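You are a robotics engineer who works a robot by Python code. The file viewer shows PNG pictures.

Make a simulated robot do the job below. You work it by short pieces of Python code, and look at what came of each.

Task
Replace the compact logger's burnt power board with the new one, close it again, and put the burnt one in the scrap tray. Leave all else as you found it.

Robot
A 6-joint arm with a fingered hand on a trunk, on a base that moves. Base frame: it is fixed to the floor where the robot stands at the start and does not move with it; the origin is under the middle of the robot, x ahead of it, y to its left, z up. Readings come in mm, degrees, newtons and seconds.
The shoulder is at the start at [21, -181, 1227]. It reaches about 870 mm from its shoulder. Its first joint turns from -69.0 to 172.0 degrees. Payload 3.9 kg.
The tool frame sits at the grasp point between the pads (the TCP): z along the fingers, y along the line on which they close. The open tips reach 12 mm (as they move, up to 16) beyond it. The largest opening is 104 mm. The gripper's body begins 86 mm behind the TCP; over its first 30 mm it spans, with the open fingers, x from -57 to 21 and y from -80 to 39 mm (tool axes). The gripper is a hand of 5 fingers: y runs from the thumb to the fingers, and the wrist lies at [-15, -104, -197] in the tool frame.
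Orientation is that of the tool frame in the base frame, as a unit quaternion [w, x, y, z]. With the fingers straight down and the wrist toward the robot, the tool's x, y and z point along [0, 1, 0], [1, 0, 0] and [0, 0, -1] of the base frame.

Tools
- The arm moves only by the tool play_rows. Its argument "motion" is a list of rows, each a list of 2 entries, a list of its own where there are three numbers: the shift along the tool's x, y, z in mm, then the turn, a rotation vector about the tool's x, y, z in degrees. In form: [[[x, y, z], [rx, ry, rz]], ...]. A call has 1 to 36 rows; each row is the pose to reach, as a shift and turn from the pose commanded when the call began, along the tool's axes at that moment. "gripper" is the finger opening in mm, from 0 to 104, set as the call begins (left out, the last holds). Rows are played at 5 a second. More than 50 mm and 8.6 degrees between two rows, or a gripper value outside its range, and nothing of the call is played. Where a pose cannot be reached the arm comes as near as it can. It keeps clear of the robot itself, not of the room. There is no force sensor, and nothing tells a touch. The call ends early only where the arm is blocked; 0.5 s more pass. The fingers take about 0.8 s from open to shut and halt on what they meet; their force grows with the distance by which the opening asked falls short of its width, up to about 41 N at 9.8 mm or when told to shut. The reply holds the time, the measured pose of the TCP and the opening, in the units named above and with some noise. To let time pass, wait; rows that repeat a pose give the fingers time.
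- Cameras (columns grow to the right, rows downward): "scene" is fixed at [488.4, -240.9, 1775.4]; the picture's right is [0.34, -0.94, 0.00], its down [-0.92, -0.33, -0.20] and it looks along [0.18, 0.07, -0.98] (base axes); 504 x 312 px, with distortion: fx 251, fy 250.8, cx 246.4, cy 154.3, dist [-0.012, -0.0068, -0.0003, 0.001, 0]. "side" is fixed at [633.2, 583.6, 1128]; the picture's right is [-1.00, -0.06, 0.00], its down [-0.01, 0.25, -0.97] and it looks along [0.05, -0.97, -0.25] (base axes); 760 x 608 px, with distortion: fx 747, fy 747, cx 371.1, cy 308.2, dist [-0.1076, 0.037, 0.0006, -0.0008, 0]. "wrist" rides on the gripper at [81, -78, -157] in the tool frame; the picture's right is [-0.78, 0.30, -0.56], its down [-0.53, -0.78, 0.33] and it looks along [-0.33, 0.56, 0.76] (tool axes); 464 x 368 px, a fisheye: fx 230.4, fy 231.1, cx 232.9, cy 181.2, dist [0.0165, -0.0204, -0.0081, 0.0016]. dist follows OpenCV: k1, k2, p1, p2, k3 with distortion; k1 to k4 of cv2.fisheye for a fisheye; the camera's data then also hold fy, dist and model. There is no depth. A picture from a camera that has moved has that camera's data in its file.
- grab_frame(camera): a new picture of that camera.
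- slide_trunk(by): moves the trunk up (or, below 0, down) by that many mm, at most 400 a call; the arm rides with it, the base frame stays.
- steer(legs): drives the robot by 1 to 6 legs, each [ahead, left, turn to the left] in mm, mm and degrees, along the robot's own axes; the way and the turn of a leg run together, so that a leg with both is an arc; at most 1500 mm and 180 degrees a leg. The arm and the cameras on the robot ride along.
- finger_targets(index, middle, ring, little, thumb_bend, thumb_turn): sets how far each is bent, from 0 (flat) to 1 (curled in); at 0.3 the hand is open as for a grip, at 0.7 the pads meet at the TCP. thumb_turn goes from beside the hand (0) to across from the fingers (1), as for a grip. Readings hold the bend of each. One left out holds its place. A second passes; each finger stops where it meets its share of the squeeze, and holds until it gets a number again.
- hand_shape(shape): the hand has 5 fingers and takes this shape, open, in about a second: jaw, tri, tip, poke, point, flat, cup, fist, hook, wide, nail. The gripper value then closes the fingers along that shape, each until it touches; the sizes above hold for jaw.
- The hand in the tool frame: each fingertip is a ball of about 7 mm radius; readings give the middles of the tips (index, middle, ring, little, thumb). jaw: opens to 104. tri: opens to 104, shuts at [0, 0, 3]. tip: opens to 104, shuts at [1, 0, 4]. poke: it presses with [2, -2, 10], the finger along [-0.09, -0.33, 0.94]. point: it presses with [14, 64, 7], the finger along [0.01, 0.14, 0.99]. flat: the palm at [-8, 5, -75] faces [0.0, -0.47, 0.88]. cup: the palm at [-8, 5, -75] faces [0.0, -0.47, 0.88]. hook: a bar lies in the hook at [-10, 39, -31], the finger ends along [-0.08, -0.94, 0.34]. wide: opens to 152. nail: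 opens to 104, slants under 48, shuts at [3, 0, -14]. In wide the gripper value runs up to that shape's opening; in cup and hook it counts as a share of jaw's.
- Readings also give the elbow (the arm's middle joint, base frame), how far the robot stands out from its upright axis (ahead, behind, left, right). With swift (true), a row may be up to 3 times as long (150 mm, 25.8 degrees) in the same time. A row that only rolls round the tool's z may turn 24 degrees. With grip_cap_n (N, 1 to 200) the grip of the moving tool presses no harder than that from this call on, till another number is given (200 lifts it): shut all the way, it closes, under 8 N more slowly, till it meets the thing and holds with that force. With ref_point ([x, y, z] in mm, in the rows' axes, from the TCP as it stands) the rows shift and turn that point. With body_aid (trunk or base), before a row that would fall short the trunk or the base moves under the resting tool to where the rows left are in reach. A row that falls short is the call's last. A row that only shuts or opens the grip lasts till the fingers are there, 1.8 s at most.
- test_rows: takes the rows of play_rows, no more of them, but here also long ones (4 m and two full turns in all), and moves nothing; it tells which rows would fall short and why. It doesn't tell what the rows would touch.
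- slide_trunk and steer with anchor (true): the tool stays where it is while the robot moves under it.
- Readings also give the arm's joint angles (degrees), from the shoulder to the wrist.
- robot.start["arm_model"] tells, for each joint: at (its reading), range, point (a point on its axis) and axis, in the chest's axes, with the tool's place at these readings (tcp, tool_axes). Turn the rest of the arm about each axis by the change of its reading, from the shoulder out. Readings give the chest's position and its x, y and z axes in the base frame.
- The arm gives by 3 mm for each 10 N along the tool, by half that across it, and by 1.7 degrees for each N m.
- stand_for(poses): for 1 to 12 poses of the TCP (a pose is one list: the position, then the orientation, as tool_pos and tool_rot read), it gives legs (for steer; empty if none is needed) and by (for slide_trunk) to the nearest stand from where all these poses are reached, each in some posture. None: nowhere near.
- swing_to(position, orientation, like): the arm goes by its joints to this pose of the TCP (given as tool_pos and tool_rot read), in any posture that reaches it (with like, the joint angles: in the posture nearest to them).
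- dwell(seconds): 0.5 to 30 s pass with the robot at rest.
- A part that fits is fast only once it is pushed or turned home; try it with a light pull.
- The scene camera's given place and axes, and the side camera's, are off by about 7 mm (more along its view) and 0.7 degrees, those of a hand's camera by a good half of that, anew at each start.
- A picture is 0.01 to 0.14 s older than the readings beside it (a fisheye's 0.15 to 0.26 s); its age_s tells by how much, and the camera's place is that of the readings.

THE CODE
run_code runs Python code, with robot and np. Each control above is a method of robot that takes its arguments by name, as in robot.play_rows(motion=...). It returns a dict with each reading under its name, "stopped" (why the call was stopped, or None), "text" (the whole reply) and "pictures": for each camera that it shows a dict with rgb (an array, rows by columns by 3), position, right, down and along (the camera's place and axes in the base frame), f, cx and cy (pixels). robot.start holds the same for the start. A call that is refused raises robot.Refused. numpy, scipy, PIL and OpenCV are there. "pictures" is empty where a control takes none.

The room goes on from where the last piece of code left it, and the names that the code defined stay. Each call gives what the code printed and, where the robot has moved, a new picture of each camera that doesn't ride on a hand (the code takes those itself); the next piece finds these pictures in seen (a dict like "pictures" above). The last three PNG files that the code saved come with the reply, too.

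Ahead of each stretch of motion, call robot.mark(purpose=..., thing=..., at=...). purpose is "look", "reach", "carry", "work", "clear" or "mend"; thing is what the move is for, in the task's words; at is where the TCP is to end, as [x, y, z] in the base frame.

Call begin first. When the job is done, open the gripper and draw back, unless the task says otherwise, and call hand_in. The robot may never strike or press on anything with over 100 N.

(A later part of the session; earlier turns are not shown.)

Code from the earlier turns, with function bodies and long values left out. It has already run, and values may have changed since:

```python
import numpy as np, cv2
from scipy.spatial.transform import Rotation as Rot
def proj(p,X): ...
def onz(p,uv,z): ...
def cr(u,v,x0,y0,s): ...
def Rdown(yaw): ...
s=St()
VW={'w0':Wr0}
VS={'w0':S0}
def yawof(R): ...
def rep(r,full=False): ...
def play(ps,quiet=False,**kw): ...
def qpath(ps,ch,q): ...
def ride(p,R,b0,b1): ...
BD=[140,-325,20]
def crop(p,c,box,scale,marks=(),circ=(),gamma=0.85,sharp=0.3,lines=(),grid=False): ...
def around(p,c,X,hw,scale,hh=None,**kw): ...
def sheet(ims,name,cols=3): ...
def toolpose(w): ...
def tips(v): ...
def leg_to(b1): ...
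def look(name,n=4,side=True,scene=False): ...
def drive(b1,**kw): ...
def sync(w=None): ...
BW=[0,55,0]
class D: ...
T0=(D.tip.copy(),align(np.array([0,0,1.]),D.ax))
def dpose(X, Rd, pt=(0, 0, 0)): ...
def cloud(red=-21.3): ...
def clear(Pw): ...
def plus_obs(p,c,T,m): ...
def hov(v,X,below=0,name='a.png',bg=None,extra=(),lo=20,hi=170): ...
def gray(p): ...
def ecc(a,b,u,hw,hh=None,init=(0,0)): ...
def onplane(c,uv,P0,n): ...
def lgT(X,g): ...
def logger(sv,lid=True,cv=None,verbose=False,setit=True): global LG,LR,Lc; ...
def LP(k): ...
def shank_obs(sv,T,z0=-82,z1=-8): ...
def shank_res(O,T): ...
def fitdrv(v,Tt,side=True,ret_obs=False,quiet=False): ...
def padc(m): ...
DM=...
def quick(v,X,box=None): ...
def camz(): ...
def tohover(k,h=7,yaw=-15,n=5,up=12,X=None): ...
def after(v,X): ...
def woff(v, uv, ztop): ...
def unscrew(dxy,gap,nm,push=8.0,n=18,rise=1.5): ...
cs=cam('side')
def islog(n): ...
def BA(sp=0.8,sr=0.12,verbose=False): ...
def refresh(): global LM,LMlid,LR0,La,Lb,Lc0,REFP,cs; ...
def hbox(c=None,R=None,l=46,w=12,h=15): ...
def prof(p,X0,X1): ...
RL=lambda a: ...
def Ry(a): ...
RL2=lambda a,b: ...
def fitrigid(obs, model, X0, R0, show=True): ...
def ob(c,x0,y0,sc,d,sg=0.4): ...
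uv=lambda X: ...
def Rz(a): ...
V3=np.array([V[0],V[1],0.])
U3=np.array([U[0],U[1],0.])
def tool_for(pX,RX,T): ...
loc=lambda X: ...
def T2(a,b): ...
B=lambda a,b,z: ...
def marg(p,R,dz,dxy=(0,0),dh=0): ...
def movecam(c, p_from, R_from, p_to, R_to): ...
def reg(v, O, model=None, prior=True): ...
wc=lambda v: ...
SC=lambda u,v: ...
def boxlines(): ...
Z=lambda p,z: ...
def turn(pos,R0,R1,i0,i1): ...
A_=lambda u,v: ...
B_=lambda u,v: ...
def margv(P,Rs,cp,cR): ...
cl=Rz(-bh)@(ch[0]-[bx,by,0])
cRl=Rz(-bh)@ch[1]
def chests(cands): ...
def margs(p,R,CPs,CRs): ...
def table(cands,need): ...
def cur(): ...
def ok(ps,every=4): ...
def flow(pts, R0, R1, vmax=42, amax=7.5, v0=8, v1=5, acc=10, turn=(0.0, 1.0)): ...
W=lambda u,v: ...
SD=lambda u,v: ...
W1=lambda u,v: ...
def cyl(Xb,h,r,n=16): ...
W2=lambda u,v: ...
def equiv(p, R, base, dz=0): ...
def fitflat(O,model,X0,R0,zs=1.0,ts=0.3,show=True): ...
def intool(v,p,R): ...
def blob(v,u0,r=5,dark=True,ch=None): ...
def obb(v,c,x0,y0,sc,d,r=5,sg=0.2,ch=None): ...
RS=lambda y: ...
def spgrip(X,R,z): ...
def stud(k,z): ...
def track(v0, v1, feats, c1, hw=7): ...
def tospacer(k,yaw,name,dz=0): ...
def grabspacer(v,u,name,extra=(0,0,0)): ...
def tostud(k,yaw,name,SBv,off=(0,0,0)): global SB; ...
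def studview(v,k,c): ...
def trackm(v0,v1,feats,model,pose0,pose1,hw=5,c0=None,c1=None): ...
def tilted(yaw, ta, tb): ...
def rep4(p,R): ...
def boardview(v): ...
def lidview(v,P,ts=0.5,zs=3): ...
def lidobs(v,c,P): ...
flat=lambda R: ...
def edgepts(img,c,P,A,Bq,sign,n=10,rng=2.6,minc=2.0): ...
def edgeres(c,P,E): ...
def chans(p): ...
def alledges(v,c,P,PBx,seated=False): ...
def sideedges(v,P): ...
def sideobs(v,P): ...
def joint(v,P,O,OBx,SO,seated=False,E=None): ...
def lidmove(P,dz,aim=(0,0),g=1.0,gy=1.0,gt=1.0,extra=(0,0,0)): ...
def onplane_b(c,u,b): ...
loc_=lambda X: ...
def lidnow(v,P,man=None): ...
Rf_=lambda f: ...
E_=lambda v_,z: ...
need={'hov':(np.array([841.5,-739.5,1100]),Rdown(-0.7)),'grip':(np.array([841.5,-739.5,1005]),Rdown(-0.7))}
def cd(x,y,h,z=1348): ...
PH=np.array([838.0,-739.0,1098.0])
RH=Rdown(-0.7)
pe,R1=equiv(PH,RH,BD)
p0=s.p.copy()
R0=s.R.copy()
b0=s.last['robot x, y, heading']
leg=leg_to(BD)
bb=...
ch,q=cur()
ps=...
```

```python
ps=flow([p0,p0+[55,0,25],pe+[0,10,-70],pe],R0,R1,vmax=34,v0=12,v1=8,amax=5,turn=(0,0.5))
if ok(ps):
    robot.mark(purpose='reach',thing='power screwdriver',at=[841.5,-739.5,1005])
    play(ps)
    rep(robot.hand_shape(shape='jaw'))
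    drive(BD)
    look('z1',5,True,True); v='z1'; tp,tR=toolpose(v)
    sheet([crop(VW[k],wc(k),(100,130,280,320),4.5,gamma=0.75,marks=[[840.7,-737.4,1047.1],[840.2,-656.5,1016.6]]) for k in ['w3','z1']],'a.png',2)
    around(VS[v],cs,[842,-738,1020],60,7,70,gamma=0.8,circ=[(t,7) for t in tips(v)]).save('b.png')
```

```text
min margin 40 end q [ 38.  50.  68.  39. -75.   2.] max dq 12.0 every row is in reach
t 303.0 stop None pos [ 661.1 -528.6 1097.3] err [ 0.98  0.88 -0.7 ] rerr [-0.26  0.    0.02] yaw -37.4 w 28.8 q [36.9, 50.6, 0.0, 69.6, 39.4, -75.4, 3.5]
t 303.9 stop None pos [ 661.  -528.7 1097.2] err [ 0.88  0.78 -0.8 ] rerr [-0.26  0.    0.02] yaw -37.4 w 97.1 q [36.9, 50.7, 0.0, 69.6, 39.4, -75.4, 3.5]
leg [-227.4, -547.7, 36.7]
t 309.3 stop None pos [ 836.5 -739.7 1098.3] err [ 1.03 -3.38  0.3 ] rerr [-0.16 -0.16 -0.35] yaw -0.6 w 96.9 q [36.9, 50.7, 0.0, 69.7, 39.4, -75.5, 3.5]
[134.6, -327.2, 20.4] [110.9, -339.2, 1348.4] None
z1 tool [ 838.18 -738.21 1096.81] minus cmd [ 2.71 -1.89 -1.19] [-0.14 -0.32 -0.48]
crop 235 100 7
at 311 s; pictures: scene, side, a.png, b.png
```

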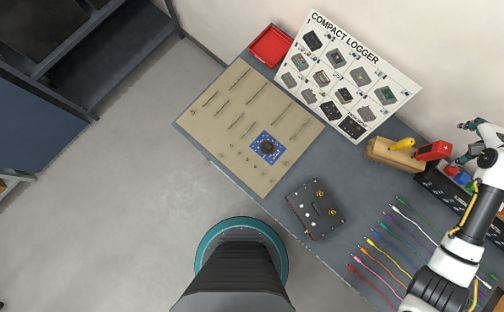

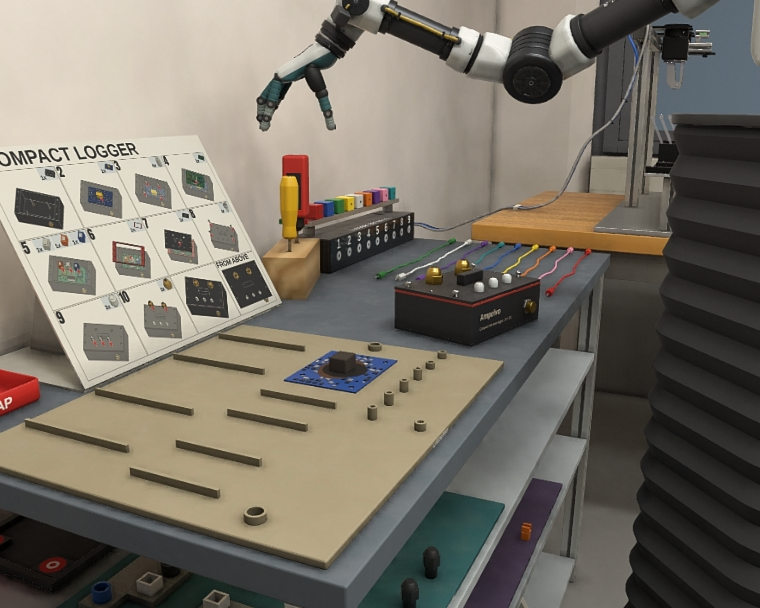

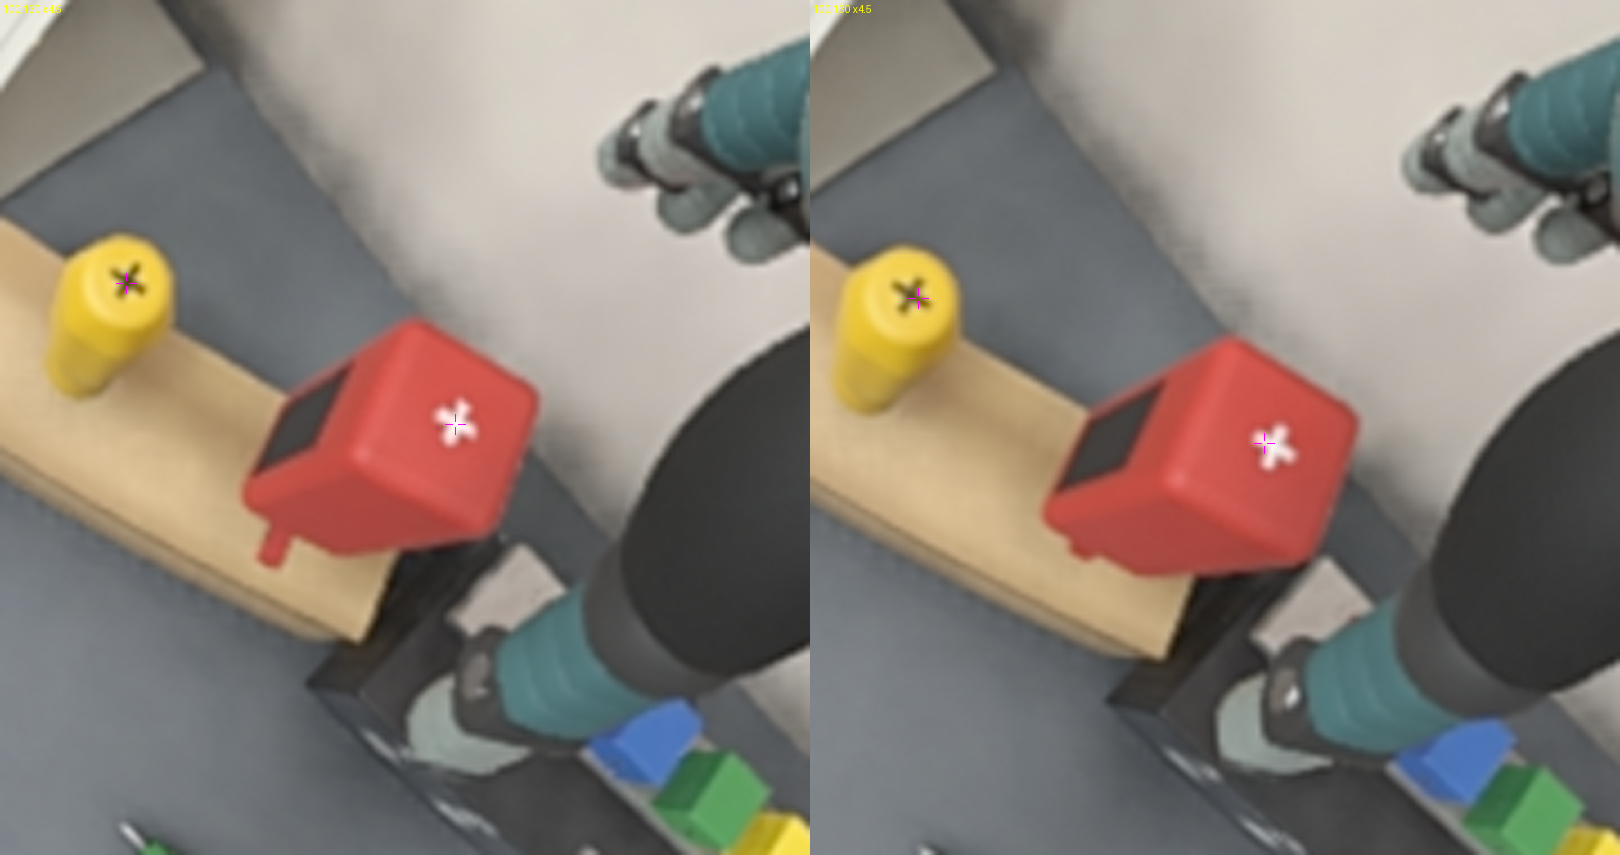

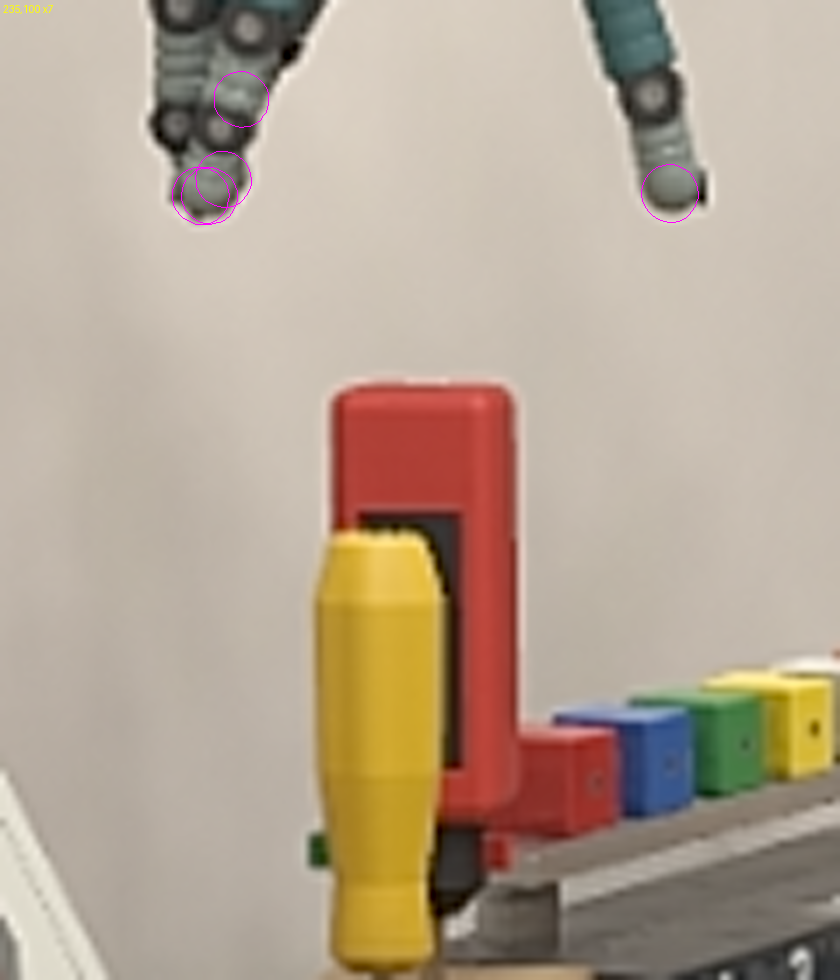

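```python
c=wc('z1'); c3=wc('w3')
ur=np.array(cr(1274-810,446,100,130,4.5)); uy=np.array(cr(912-810,296,100,130,4.5))
ur3=np.array(cr(456,422,100,130,4.5)); uy3=np.array(cr(128,281,100,130,4.5))
for nm,cc,a,b in [('w3',c3,ur3,uy3),('z1',c,ur,uy)]: print(nm,onz(cc,a,1047.1)[0],onz(cc,b,1016.6)[0])
a,b=gray(VW['w3']),gray(VW['z1'])
for nm,u,z in [('blkFR',cr(362,640,100,130,4.5),890.9),('black',cr(310,685,100,130,4.5),822.5),('yellow',uy3,1016.6)]:
    u=np.array(u); X=onz(c3,u,z)[0]; d,cc=ecc(a,b,u,6,6,proj(c,X)[0]-u); print(nm,(onz(c,u+d,z)[0]-X).round(1),round(cc,3))
print(toolpose('w3')[0],toolpose('w4')[0],toolpose('w6')[0],toolpose('z1')[0],s.p)
# yaw of the body from its top corners
for nm,cc,pts in [('w3',c3,[(414,318),(542,398),(492,540)]),('z1',c,[(1231-810,335),(1362-810,419),(1310-810,565)])]:
    X=onz(cc,np.array([cr(*p,100,130,4.5) for p in pts]),1045); print(nm,X[:,:2].round(1).tolist(),np.degrees(np.arctan2(*(X[0]-X[1])[[1,0]]))-90,np.degrees(np.arctan2(*(X[1]-X[2])[[1,0]])))
```

```text
w3 [ 841.32 -737.3  1047.1 ] [ 840.85 -656.49 1016.6 ]
z1 [ 841.34 -739.78 1047.1 ] [ 840.01 -654.9  1016.6 ]
blkFR [-0.4  2.1  0. ] 0.999
black [-0.1  2.2  0. ] 0.997
yellow [-0.7  1.8  0. ] 0.992
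[ 831.15 -736.79 1105.3 ] [ 839.58 -737.28 1005.63] [ 842.29 -739.43 1005.96] [ 838.18 -738.21 1096.81] [ 835.47 -736.32 1098.  ]
w3 [[859.7, -718.4], [859.0, -756.6], [820.6, -757.2]] -1.0949811891297685 0.933690502155105
z1 [[860.7, -721.2], [858.9, -759.1], [820.9, -758.7]] -2.695969232205229 -0.5757296972064301
at 311 s; pictures: none, as the robot has not moved
```

```python
R1=Rz(-0.6)@s.R; p0=s.p.copy(); pe=p0+[3.8,-1.5,-92.0]
ps=flow([p0,Z(pe,p0[2]-15),pe+[0,0,30],pe],s.R,R1,v0=10,v1=5,turn=(0,0.5))
assert ok(ps)
robot.mark(purpose='reach',thing='power screwdriver',at=[841.5,-740.5,1005])
play(ps+[ps[-1]],gripper=72,grip_cap_n=200)
look('z2',4,True); v='z2'
sheet([crop(VW[k],None,(130,150,290,290),5,gamma=0.75) for k in ['w4','z2']],'a.png',2)
sheet([around(VS[k],cs,[842,-738,1020],45,7,50,gamma=0.8) for k in ['w4','z2']],'b.png',2)
```

```text
min margin 42 end q [ 34.  46.  59.  38. -63.  -1.] max dq 3.0 every row is in reach
t 315.2 stop None pos [ 840.9 -740.8 1006.5] err [ 1.63 -2.98  0.5 ] rerr [-0.16 -0.16 -0.4 ] yaw -1.3 w 71.5 q [33.1, 45.9, 0.0, 60.8, 37.2, -63.8, 0.4]
z2 tool [ 839.48 -741.14 1008.23] minus cmd [ 0.21 -3.32  2.23] [-0.16 -0.12 -0.33]
crop 250 120 7
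crop 250 120 7
at 315 s; pictures: scene, side, a.png, b.png
```

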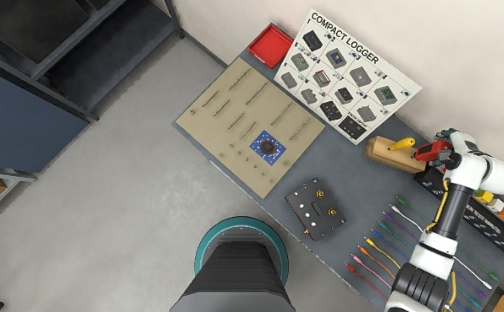

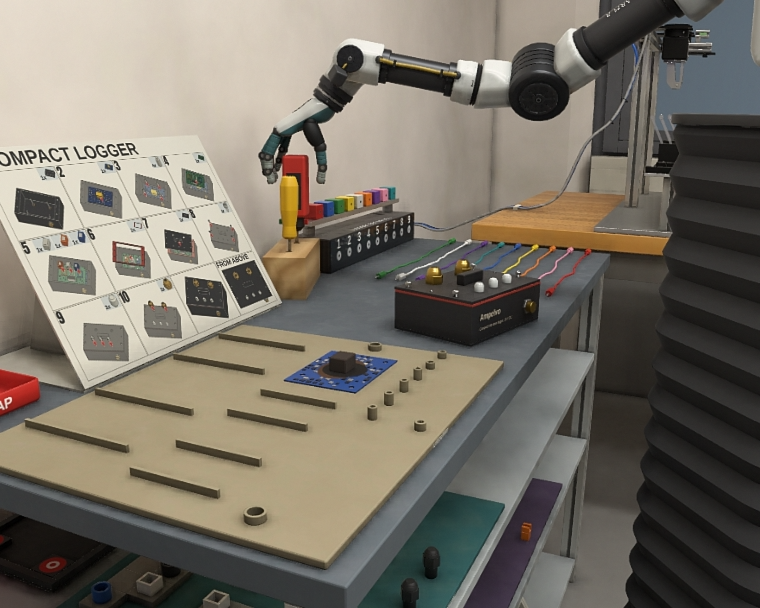

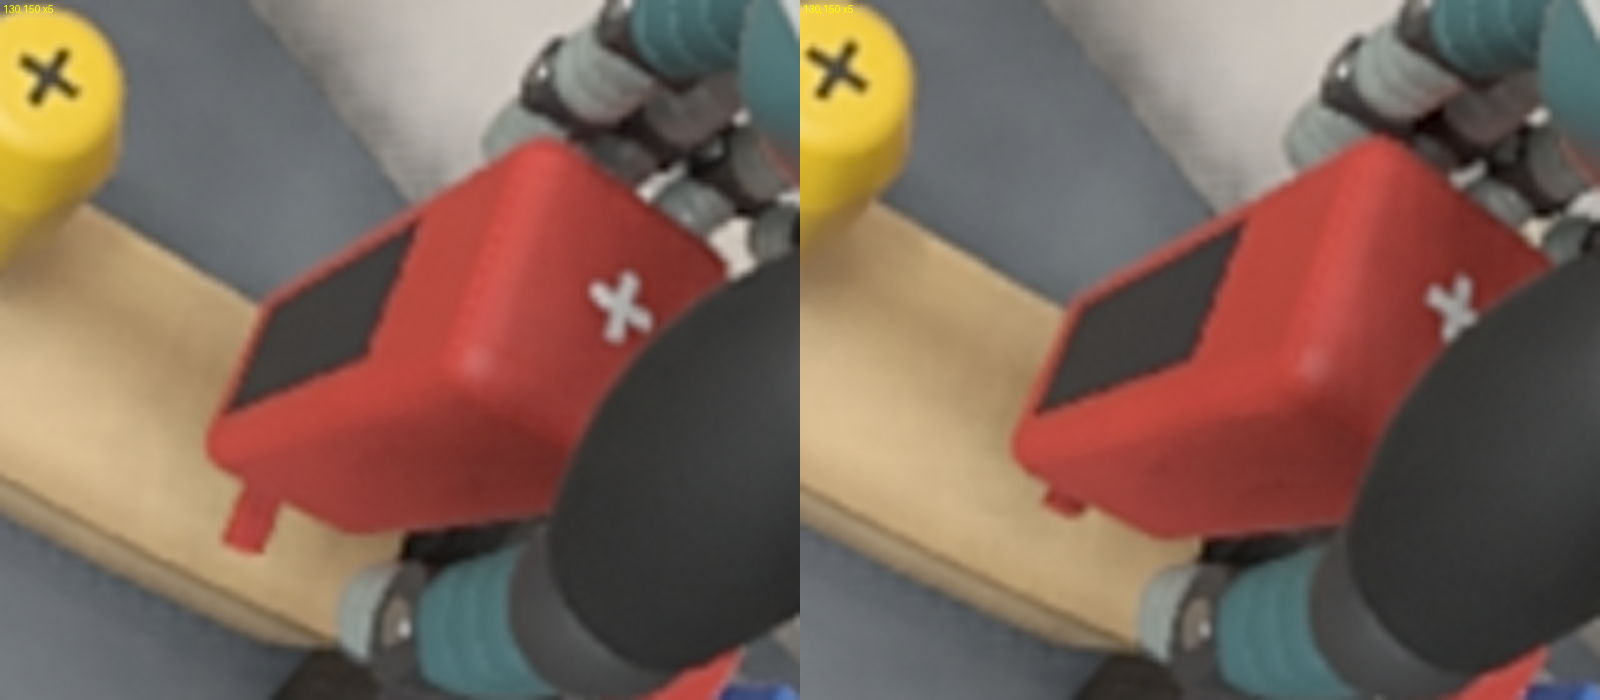

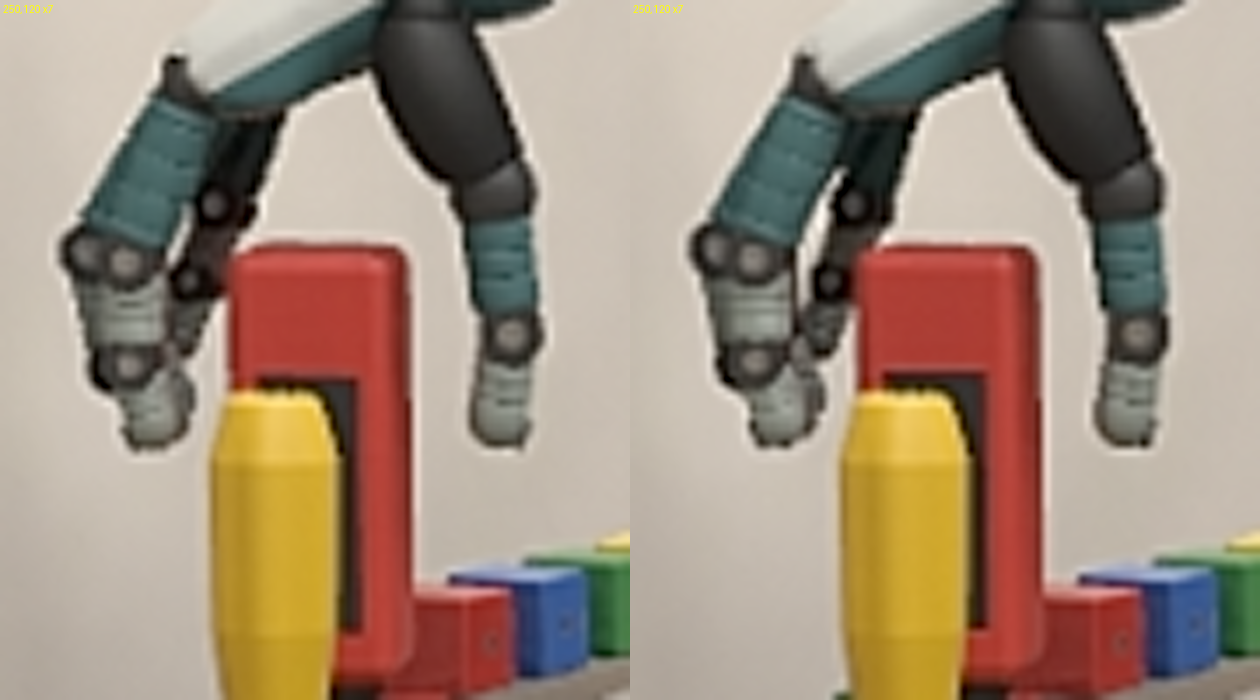

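```python
for k,u,ub in [('w4',cr(620,306,130,150,5),cr(232,410,130,150,5)),('z2',cr(1453-800,308,130,150,5),cr(1037-800,414,130,150,5))]:
    tp,tR=toolpose(k); c=wc(k); zt=1047.1+tp[2]-(1005.3 if k=='w4' else 1006.3)
    X=onz(c,np.array(u),zt)[0]; Xb=onz(c,np.array(ub),zt-94.6)[0]; print(k,((X-tp)@tR).round(1),((Xb-tp)@tR).round(1))
tp,tR=toolpose('w7'); X=onz(wc('w7'),np.array(cr(1724-1288,257,100,120,2.8)),tp[2]+42.5)[0]; print(((X-tp)@tR).round(1))
```

```text
w4 [  4.8  -4.5 -41.8] [ 21.7 -12.2  52.9]
z2 [ -1.   -1.3 -40.8] [ 20.2 -12.2  53.7]
[  3.8  -4.6 -42.5]
at 315 s; pictures: none, as the robot has not moved
```

```python
pts={'w4':[(620,306),(417,221),(369,355),(224,413),(265,308)],'z2':[(659,306),(1246-800,219),(1194-800,356),(1034-800,415),(1076-800,306)]}
MD={'plus':[0,0,DM['top']],'a':[DM['px'],DM['py'],DM['z0']],'b':[DM['px'],-DM['py'],DM['z0']],'c':[DM['px'],-DM['py'],DM['z1']],'d':[DM['px'],DM['py'],DM['z1']]}
for k in pts:
    tp,tR=toolpose(k); O=ob(wc(k),130,150,5,dict(zip(MD,pts[k])),0.3); p,R=fitrigid(O,MD,tp+tR@T0[0],tR@T0[1])
    print(k,'tip',((p-tp)@tR).round(1),'top',((p+R@MD['plus']-tp)@tR).round(1),np.degrees(Rot.from_matrix(tR.T@R).as_rotvec()).round(1))
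for k in ['w6','w7']: fitdrv(k,T0,side=False)
```

```text
pos [ 840.2 -733.5  812.9] rot [2.47 0.85 0.86] res [[-0.8, -0.2], [1.0, -0.1], [0.1, 0.4], [-1.0, 0.3], [0.2, -0.4]]
w4 tip [  3.8   1.3 192.7] top [ -2.9   3.7 -28.4] [ 0.6  1.7 -0.9]
pos [ 839.  -736.1  822.4] rot [3.37 1.11 0.61] res [[-1.3, -0.1], [0.4, -0.3], [0.2, 0.4], [-1.0, 0.3], [0.2, -0.2]]
z2 tip [  5.5  -1.  185.8] top [ -4.6   2.7 -35.2] [ 0.9  2.6 -0.6]
w6 tip [  3.06  -2.78 181.81] rot [0.37 0.5  0.03] shift [0. 0. 0.] rms 0.16 0.00 0.00 0 plus [-0.   -0.03] tip px [159.56 244.3 ]
w7 tip [  1.38  -1.98 180.54] rot [-0.37 -0.29 -1.32] shift [0. 0. 0.] rms 0.41 0.00 0.00 0 plus [ 0.07 -0.05] tip px [160.98 244.27]
at 315 s; pictures: none, as the robot has not moved
```

```python
sheet([crop(VW[k],None,(160,160,290,280),5,gamma=0.75) for k in ['w5','z2','w6']],'a.png',3)
for k in ['w5','z2']: fitdrv(k,T0,side=False)
```

```text
w5 tip [  1.62  -0.67 181.34] rot [ 0.18  0.45 -0.41] shift [0. 0. 0.] rms 0.09 0.00 0.00 0 plus [0.01 0.  ] tip px [161.04 243.48]
z2 tip [  3.71  -2.61 183.31] rot [ 0.88  1.81 -0.05] shift [-0.  0.  0.] rms 0.15 0.00 0.00 0 plus [-0.    0.03] tip px [158.96 244.09]
at 315 s; pictures: a.png
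```

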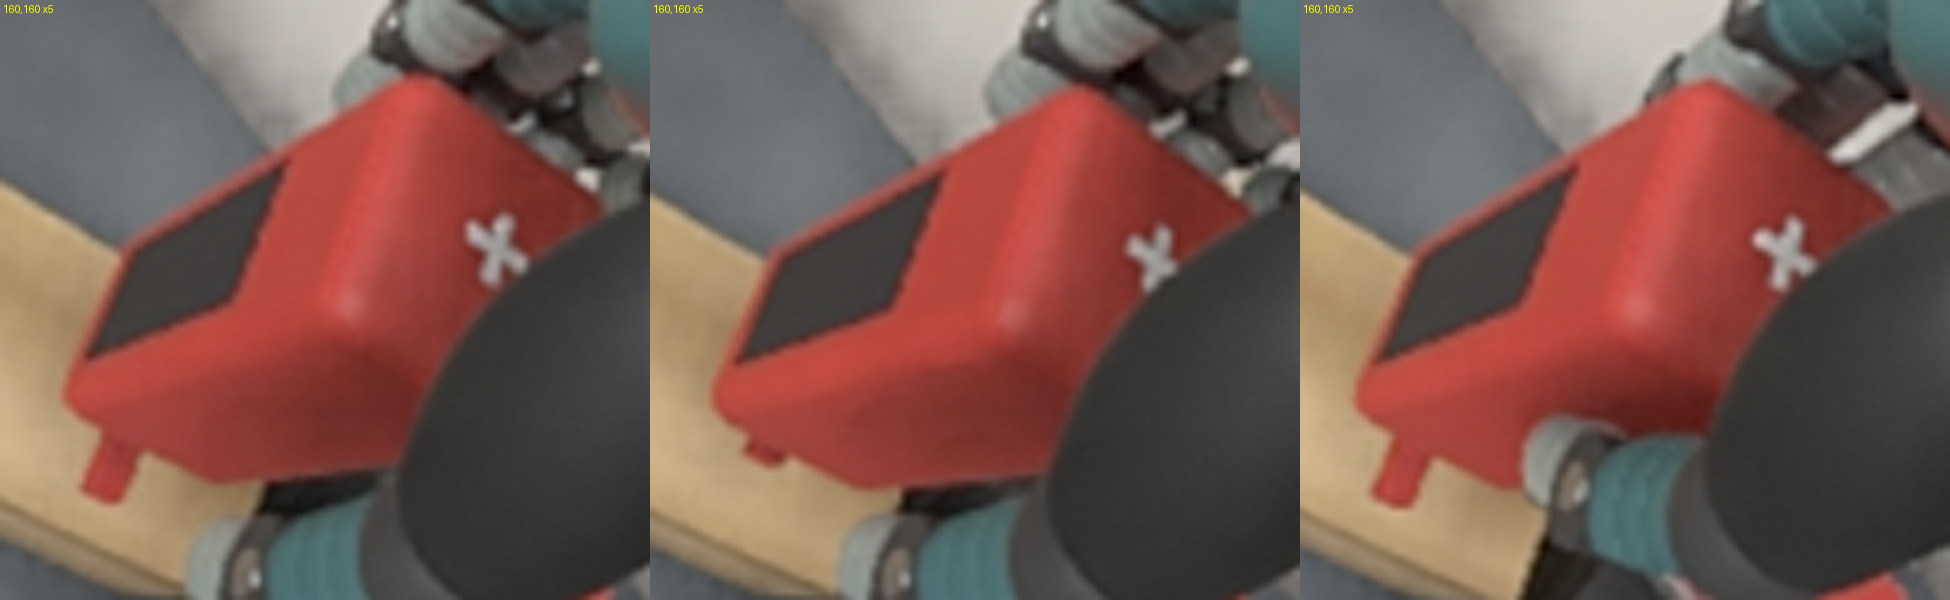

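```python
R=s.R.copy(); pg_=s.p+[0,-2.4,-1.6]
play([(pg_,R)]*6,gripper=27,grip_cap_n=200)
print(s.last['fingertips'])
robot.mark(purpose='carry',thing='power screwdriver',at=(pg_+[0,0,90]).round(1).tolist())
play([(pg_+[0,0,z],R) for z in (4,12,24,40,58,74,85,90,90)])
look('z3',4,True); v='z3'
Tz,_=fitdrv(v,T0,side=False)
sheet([crop(VW[k],None,(140,160,290,280),5,gamma=0.75) for k in ['w7','z3']],'a.png',2)
sheet([around(VS[k],cs,[842,-738,1010],45,5,95,gamma=0.8) for k in ['w7','z3']],'b.png',2)
```

```text
t 316.8 stop None pos [ 839.4 -743.3 1005. ] err [ 0.13 -3.08  0.6 ] rerr [-0.16 -0.16 -0.4 ] yaw -1.3 w 28.9 q [33.3, 46.0, 0.0, 60.0, 37.5, -63.4, -0.2]
[[5.0, 26.2, 4.3], [-12.1, 26.6, 4.5], [-27.0, 17.6, 0.0], [-43.4, 19.0, -12.5], [2.0, -24.7, 2.8]]
t 319.1 stop None pos [ 839.9 -743.8 1094.4] err [ 0.63 -3.58  0.  ] rerr [-0.16 -0.16 -0.4 ] yaw -1.3 w 31.5 q [38.3, 50.0, 0.0, 67.5, 38.4, -75.0, 2.6]
z3 tool [ 840.91 -743.43 1095.29] minus cmd [ 1.64 -3.21  0.89] [-0.15 -0.16 -0.33]
z3 tip [  3.44   0.61 179.71] rot [-0.92  0.36 -0.5 ] shift [0. 0. 0.] rms 0.46 0.00 0.00 0 plus [ 0.12 -0.08] tip px [160.63 242.05]
crop 250 81 5
crop 250 81 5
at 319 s; pictures: scene, side, a.png, b.png
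```

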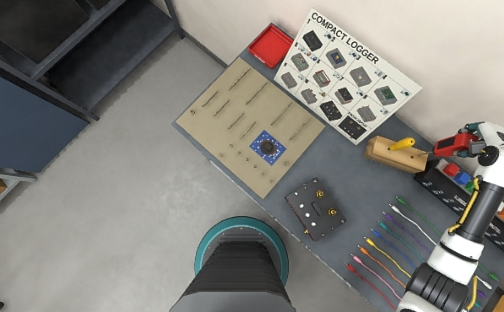

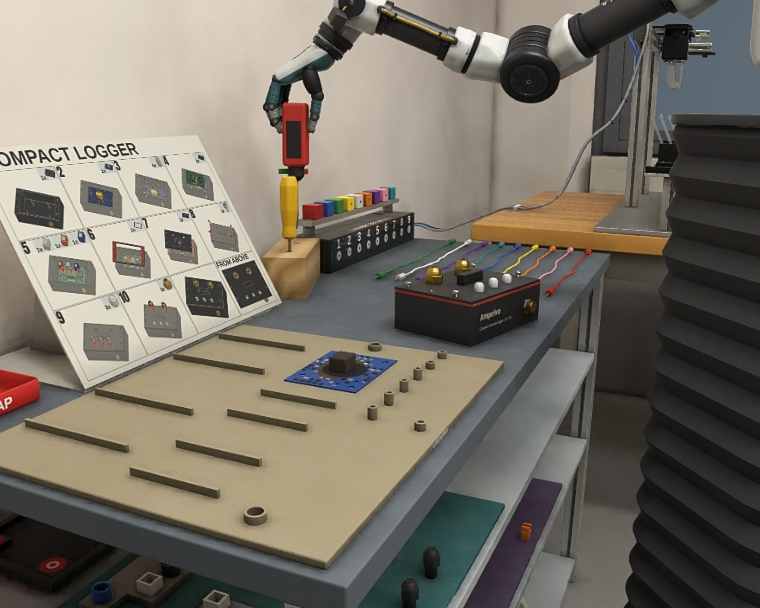

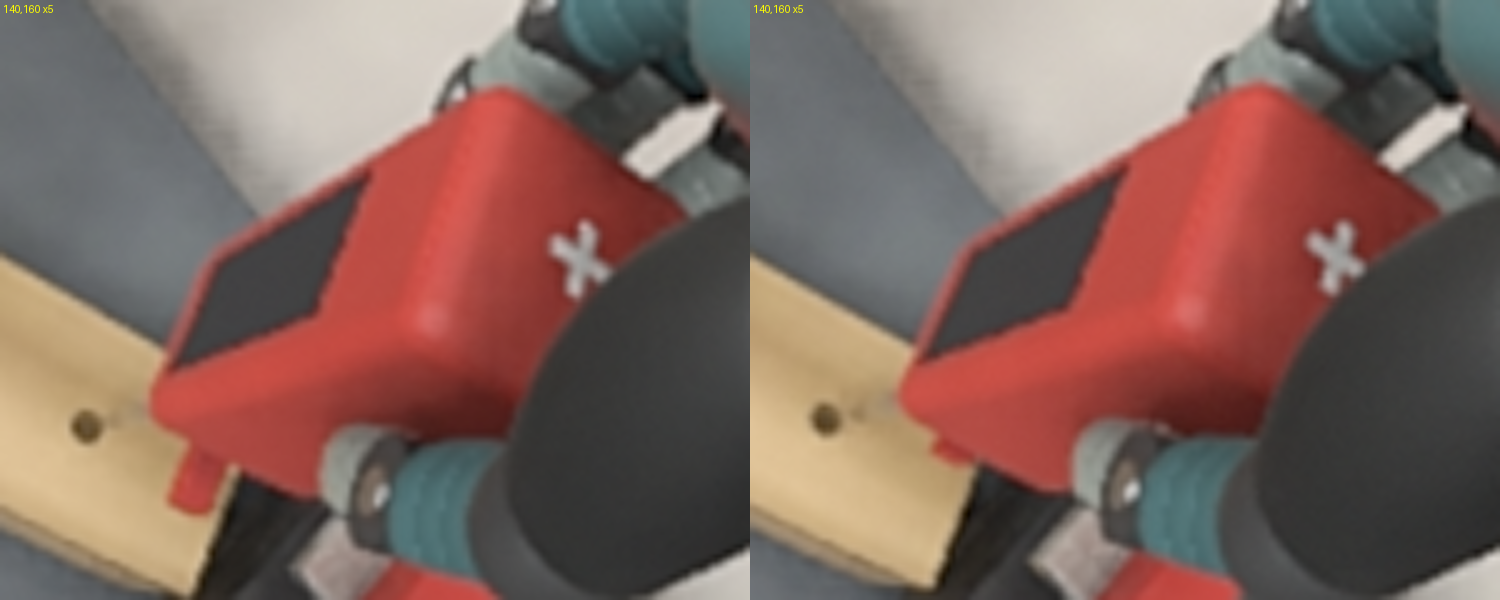

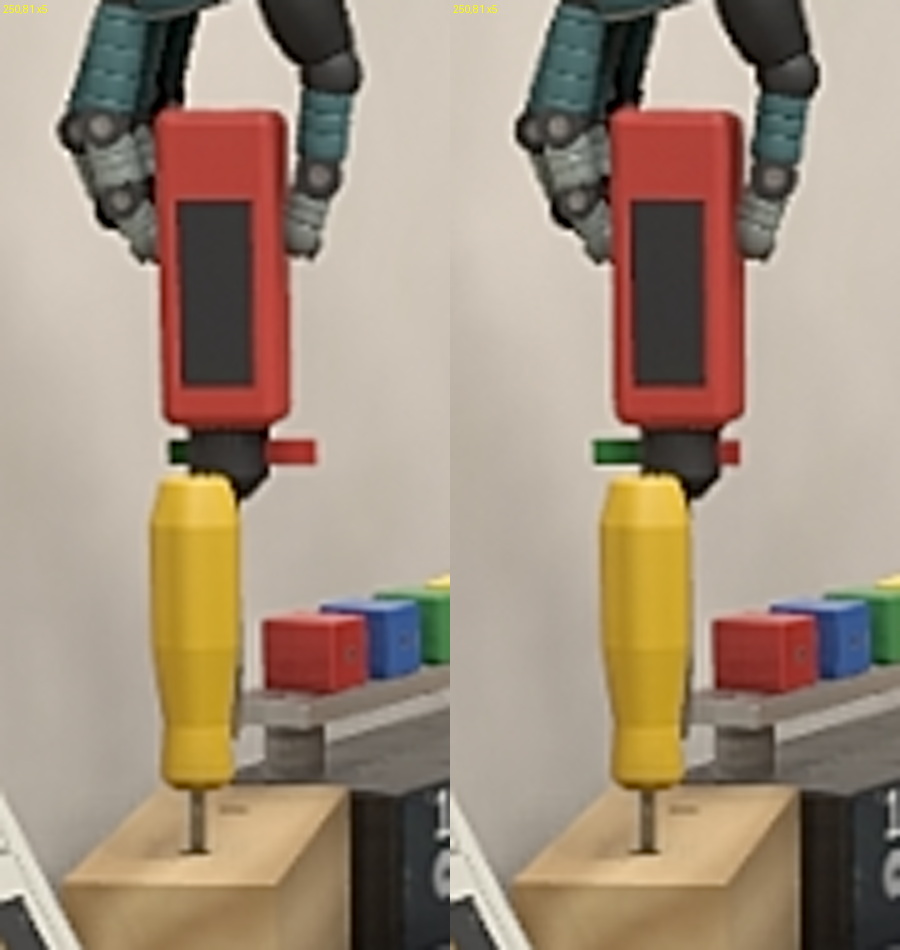

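```python
D.T=Tz
b0=s.last['robot x, y, heading']; leg=leg_to(BW); bb=np.array(b0,float); pc=toolpose('z3')[0]; out=[]
for i in range(40):
    th=np.radians(bb[2]+leg[2]/80); bb=bb+[ (np.cos(th)*leg[0]-np.sin(th)*leg[1])/40,(np.sin(th)*leg[0]+np.cos(th)*leg[1])/40,leg[2]/40]
    h=ride(pc,s.R,b0,bb)[0]; out.append((h[:2].round().tolist(),round(np.hypot(*(h[:2]-[840,-656.5]))),loc(h)[:2].round().tolist()))
print(out[::3],min(o[1] for o in out))
assert min(o[1] for o in out)>65
robot.mark(purpose='carry',thing='power screwdriver',at=h.round(1).tolist())
drive(BW)
look('z4',5,True); v='z4'
D.T,sh=fitdrv(v,D.T); D.T,sh=fitdrv(v,D.T)
tp,tR=toolpose(v); DP=lambda pt:tp+sh+tR@(D.T[0]+D.T[1]@np.array(pt,float))
around(VS[v],cs,DP([0,0,-100]),50,6,100,gamma=0.8,marks=[DP([0,0,0]),DP([0,32,-102]),DP([0,-21.3,-102]),DP([20,20,-112]),DP([20,-20,-112])]).save('a.png')
```

```text
[([832.0, -741.0], 85, [-40.0, 387.0]), ([806.0, -733.0], 83, [-49.0, 362.0]), ([780.0, -724.0], 90, [-58.0, 336.0]), ([755.0, -714.0], 103, [-66.0, 310.0]), ([729.0, -704.0], 120, [-74.0, 283.0]), ([704.0, -693.0], 140, [-80.0, 257.0]), ([680.0, -681.0], 162, [-86.0, 230.0]), ([655.0, -669.0], 185, [-92.0, 203.0]), ([631.0, -656.0], 209, [-96.0, 176.0]), ([608.0, -642.0], 233, [-100.0, 149.0]), ([584.0, -628.0], 257, [-103.0, 122.0]), ([561.0, -613.0], 282, [-106.0, 95.0]), ([539.0, -597.0], 307, [-107.0, 68.0]), ([517.0, -581.0], 332, [-108.0, 40.0])] 83
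leg [-65.3, 402.0, -20.4]
t 322.4 stop None pos [ 519.2 -585.8 1094.4] err [ 3.47 -1.33  0.  ] rerr [-0.09 -0.06  0.14] yaw -21.8 w 31.5 q [38.2, 50.0, 0.0, 67.3, 38.5, -74.9, 2.5]
[6.0, 53.7, -0.6] [-20.9, 46.0, 1348.0] None
z4 tool [ 520.31 -584.68 1094.  ] minus cmd [ 4.58 -0.21 -0.4 ] [-0.15 -0.09  0.21]
z4 tip [  3.52  -1.24 180.64] rot [-0.33  0.65  0.08] shift [-0.19 -0.01  1.3 ] rms 0.10 0.07 0.21 39 plus [0.14 0.07] tip px [159.92 243.19]
z4 tip [  3.52  -1.24 180.64] rot [-0.33  0.65  0.08] shift [-0.19 -0.01  1.3 ] rms 0.10 0.07 0.21 39 plus [0.14 0.07] tip px [159.92 243.19]
crop 438 83 6
at 322 s; pictures: scene, side, a.png
```

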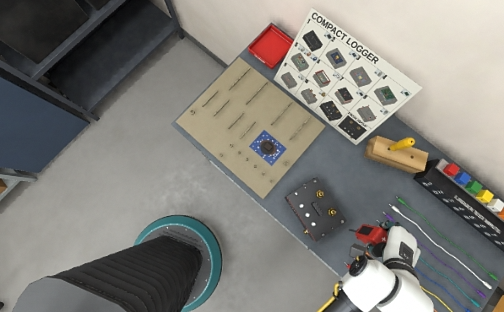

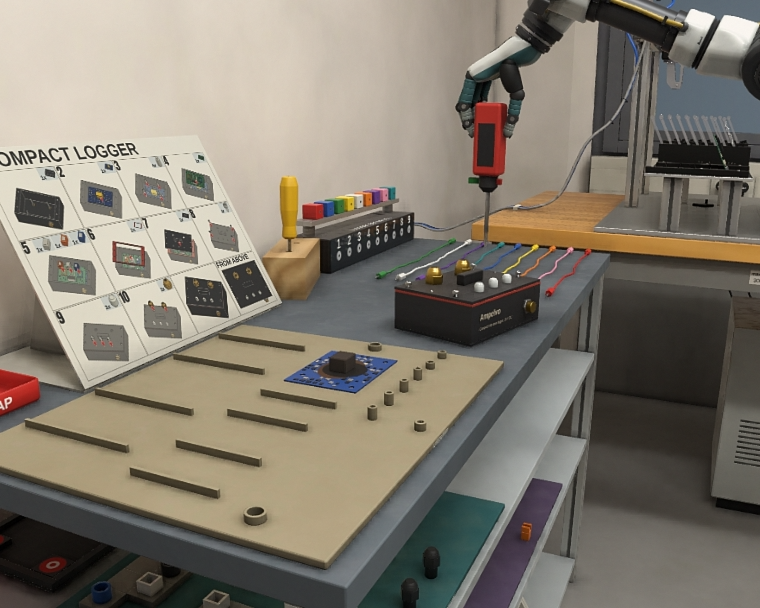

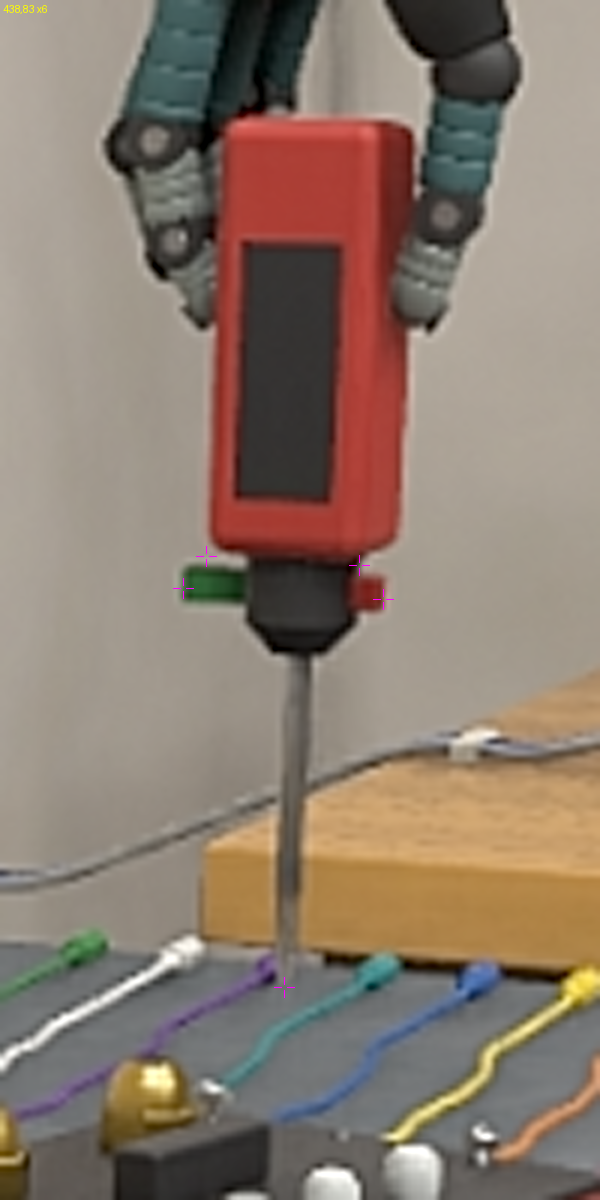

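```python
sync()
VE=-385.0; RE=Rdown(-21.4)
pe,R1=dpose(560*U3+VE*V3+[0,0,811.0],RE,(0,32,-103.3)); print(pe,uv(pe))
p0=s.p.copy(); R0=s.R.copy()
top=pe-12*U3
ps=flow([p0,p0-90*U3-25*V3,Z(top-14*U3,p0[2]+10),Z(top-6*U3,p0[2]-50),Z(top,pe[2]+50),pe],R0,R1,vmax=40,v0=10,v1=5)
for p,R in ps:
    t=p+R@D.T[0]; g=p+R@(D.T[0]+D.T[1]@[0,32,-103.3]); print('tip',uv(t).round(),'peg',uv(g).round(),'box',loc(t)[:2].round())
ok(ps+[(pe+22*U3,R1)])
```

```text
[ 349.59 -555.38  888.36] [ 530.3 -386.6  888.4]
tip [ 685. -352.  914.] peg [ 716. -353. 1017.] box [-114.   31.]
tip [ 663. -357.  914.] peg [ 694. -358. 1017.] box [-125.   12.]
tip [ 632. -364.  913.] peg [ 664. -365. 1017.] box [-140.  -16.]
tip [ 596. -371.  910.] peg [ 627. -372. 1014.] box [-157.  -49.]
tip [ 561. -377.  899.] peg [ 592. -377. 1003.] box [-172.  -81.]
tip [ 534. -381.  875.] peg [ 565. -382.  978.] box [-184. -106.]
tip [ 521. -383.  840.] peg [ 552. -384.  944.] box [-190. -118.]
tip [ 518. -384.  804.] peg [ 549. -384.  907.] box [-192. -120.]
tip [ 519. -385.  773.] peg [ 551. -385.  876.] box [-192. -119.]
tip [ 521. -385.  747.] peg [ 553. -385.  851.] box [-191. -116.]
tip [ 524. -385.  728.] peg [ 556. -385.  831.] box [-191. -114.]
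tip [ 526. -385.  715.] peg [ 558. -385.  818.] box [-190. -112.]
tip [ 528. -385.  708.] peg [ 560. -385.  811.] box [-190. -110.]
min margin -207 end q [-18.  62.  84.  47. -35.  26.] max dq 39.0 would fall short: row 4, 5, 6, 7, 8, 9, 10, 11, 12, 13, 14 (row 4: the arm can't take that pose from this posture; short by 30.0 mm and 0.0 degrees; another pos
at 322 s; pictures: scene, side
```

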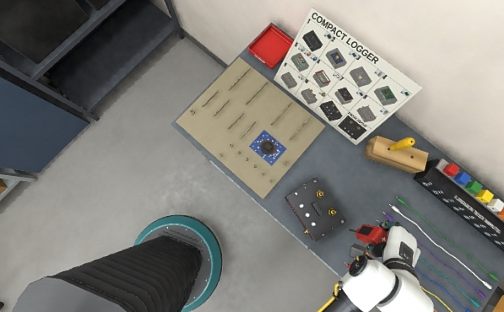

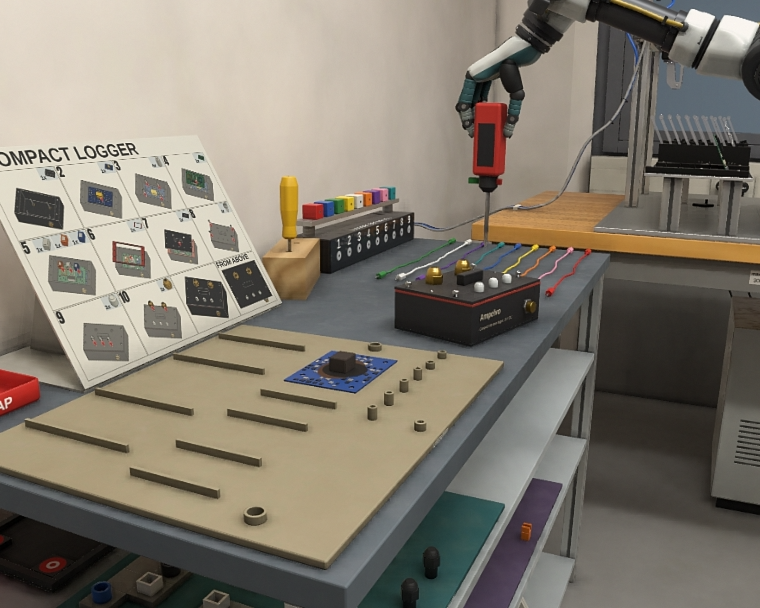

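```python
(cp,cR),q=cur()
vs=[-520,-460,-400,-340,-280,-220,-160,-100,-40]
print(' '*22,vs)
for yaw in (-21.4,-40,-60):
    for u_,z in [(640,1094),(590,1075),(535,1030),(525,960),(530,888)]:
        m,X=margv([u_*U3+v_*V3+[0,0,z] for v_ in vs],[Rdown(yaw)]*len(vs),cp,cR); print('%6s %5d %5d    '%(yaw,u_,z),np.clip(m,-9,99).round().astype(int))
```

```text
[-520, -460, -400, -340, -280, -220, -160, -100, -40]
 -21.4   640  1094     [12 16 16 21 29 29 23 20 19]
 -21.4   590  1075     [-9 -9 -9 -9 -8 24 23 17 16]
 -21.4   535  1030     [-9 -9 -9 -9 -9 -9 23 20 19]
 -21.4   525   960     [-9 -9 -9 -9 -9 27 29 30 26]
 -21.4   530   888     [19 16 19 27 39 41 40 37 26]
   -40   640  1094     [17 17 19 26 28 21 18 17 18]
   -40   590  1075     [-9 -9 -9 -9 16 22 15 13 15]
   -40   535  1030     [-9 -9 -9 -9 -9 21 18 16 18]
   -40   525   960     [-9 -9 -9 -9 17 31 29 28 20]
   -40   530   888     [19 21 27 36 44 42 42 31 21]
   -60   640  1094     [20 23 27 24 18 14 13 13 15]
   -60   590  1075     [-9 -9 -9 16 17 11  9 10 12]
   -60   535  1030     [-9 -9 -9 -9 16 13 10 11 14]
   -60   525   960     [-9 -9 -9 12 31 24 21 22 16]
   -60   530   888     [27 30 36 43 41 36 34 26 18]
at 322 s; pictures: none, as the robot has not moved
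```

```python
VE=-150.0
pe,R1=dpose(560*U3+VE*V3+[0,0,811.0],RE,(0,32,-103.3)); print(pe,uv(pe))
UV=lambda u,v,z:u*U3+v*V3+[0,0,z]
ps=flow([p0,UV(660,-260,1112),UV(560,-160,1108),UV(500,-148,1065),UV(518,-151,pe[2]+60),pe],R0,R1,vmax=40,v0=10,v1=5)
for p,R in ps:
    t=p+R@D.T[0]; g=p+R@(D.T[0]+D.T[1]@[0,32,-103.3]); print('tip',uv(t).round(),'peg',uv(g).round(),'box',loc(t)[:2].round())
good=ok(ps+[(pe+22*U3,R1)])
```

```text
[ 436.54 -337.06  888.36] [ 530.3 -151.6  888.4]
tip [ 692. -334.  916.] peg [ 723. -336. 1020.] box [-95.  33.]
tip [ 680. -312.  919.] peg [ 711. -314. 1023.] box [-78.  16.]
tip [ 660. -283.  921.] peg [ 692. -284. 1025.] box [-55. -12.]
tip [ 635. -252.  921.] peg [ 667. -253. 1024.] box [-32. -44.]
tip [ 608. -223.  916.] peg [ 640. -224. 1019.] box [-12. -78.]
tip [ 581. -197.  904.] peg [ 612. -198. 1008.] box [   6. -112.]
tip [ 554. -176.  884.] peg [ 586. -176.  988.] box [  19. -144.]
tip [ 533. -160.  854.] peg [ 565. -161.  958.] box [  28. -168.]
tip [ 522. -153.  817.] peg [ 554. -153.  920.] box [  32. -181.]
tip [ 519. -150.  781.] peg [ 551. -150.  884.] box [  34. -184.]
tip [ 521. -150.  752.] peg [ 553. -150.  856.] box [  34. -183.]
tip [ 524. -150.  730.] peg [ 556. -150.  834.] box [  35. -180.]
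tip [ 526. -150.  716.] peg [ 558. -150.  819.] box [  36. -177.]
tip [ 528. -150.  708.] peg [ 560. -150.  811.] box [  36. -176.]
min margin 23 end q [  1.  24.  99.   8. -66.  27.] max dq 10.0 every row is in reach
at 322 s; pictures: scene, side
```

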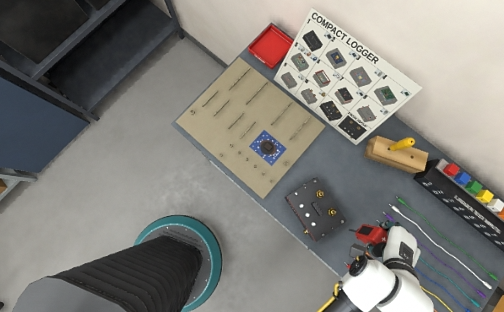

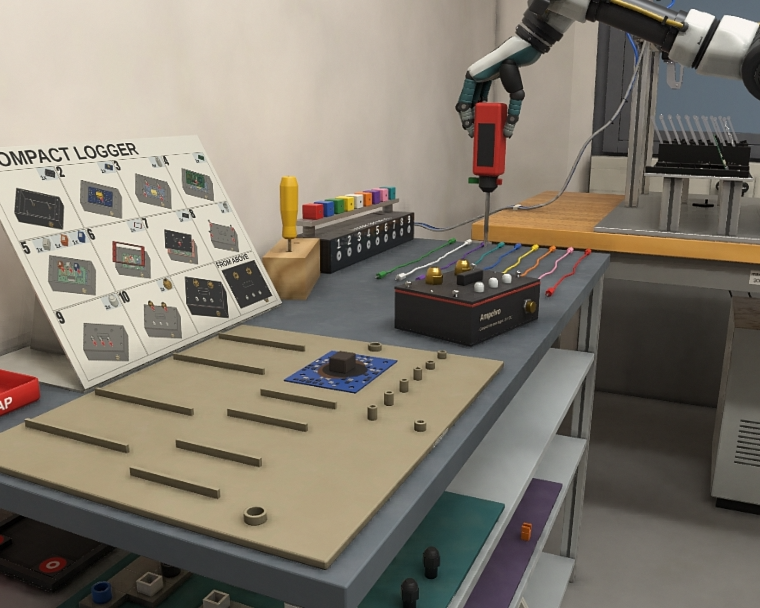

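```python
robot.mark(purpose='work',thing='direction slide of the power screwdriver',at=(pe+19*U3).round(1).tolist())
play(ps+[ps[-1]]*2)
look('z5',5,True); v='z5'
def pegview(v):
    D.T,sh=fitdrv(v,D.T); tp,tR=toolpose(v); DP=lambda pt:tp+sh+tR@(D.T[0]+D.T[1]@np.array(pt,float))
    g=DP([0,32,-103.3]); print('green end if out',uv(g))
    around(VS[v],cs,DP([0,0,-110]),45,12,40,gamma=0.7,marks=[g,DP([0,-21.3,-103.3]),DP([0,-32,-103.3]),UV(569,uv(g)[1],g[2])],lines=[[UV(569,-250,822.5),UV(569,-50,822.5)],[UV(569,uv(g)[1],822.5),UV(569,uv(g)[1],792.5)]]).save('a.png')
    crop(VW[v],wc(v),(120,170,270,290),7,gamma=0.7,lines=[[UV(569,-250,822.5)-sh,UV(569,-50,822.5)-sh]]).save('b.png')
pegview(v)
```

```text
t 326.3 stop None pos [ 436.4 -337.6  889.1] err [-0.14 -0.54  0.74] rerr [0.04 0.12 0.03] yaw -21.3 w 31.4 q [-2.8, 24.3, 0.0, 103.8, 7.1, -67.4, 28.5]
z5 tool [ 434.77 -336.24  888.09] minus cmd [-1.76  0.83 -0.26] [ 0.13  0.17 -0.07]
z5 tip [  5.54  -2.49 181.35] rot [ 0.11  1.26 -0.92] shift [ 1.37 -1.93  0.55] rms 0.32 0.11 0.18 46 plus [-0.01  0.6 ] tip px [158.29 243.33]
green end if out [ 559.3 -149.6  810.2]
crop 521 318 12
at 326 s; pictures: scene, side, a.png, b.png
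```

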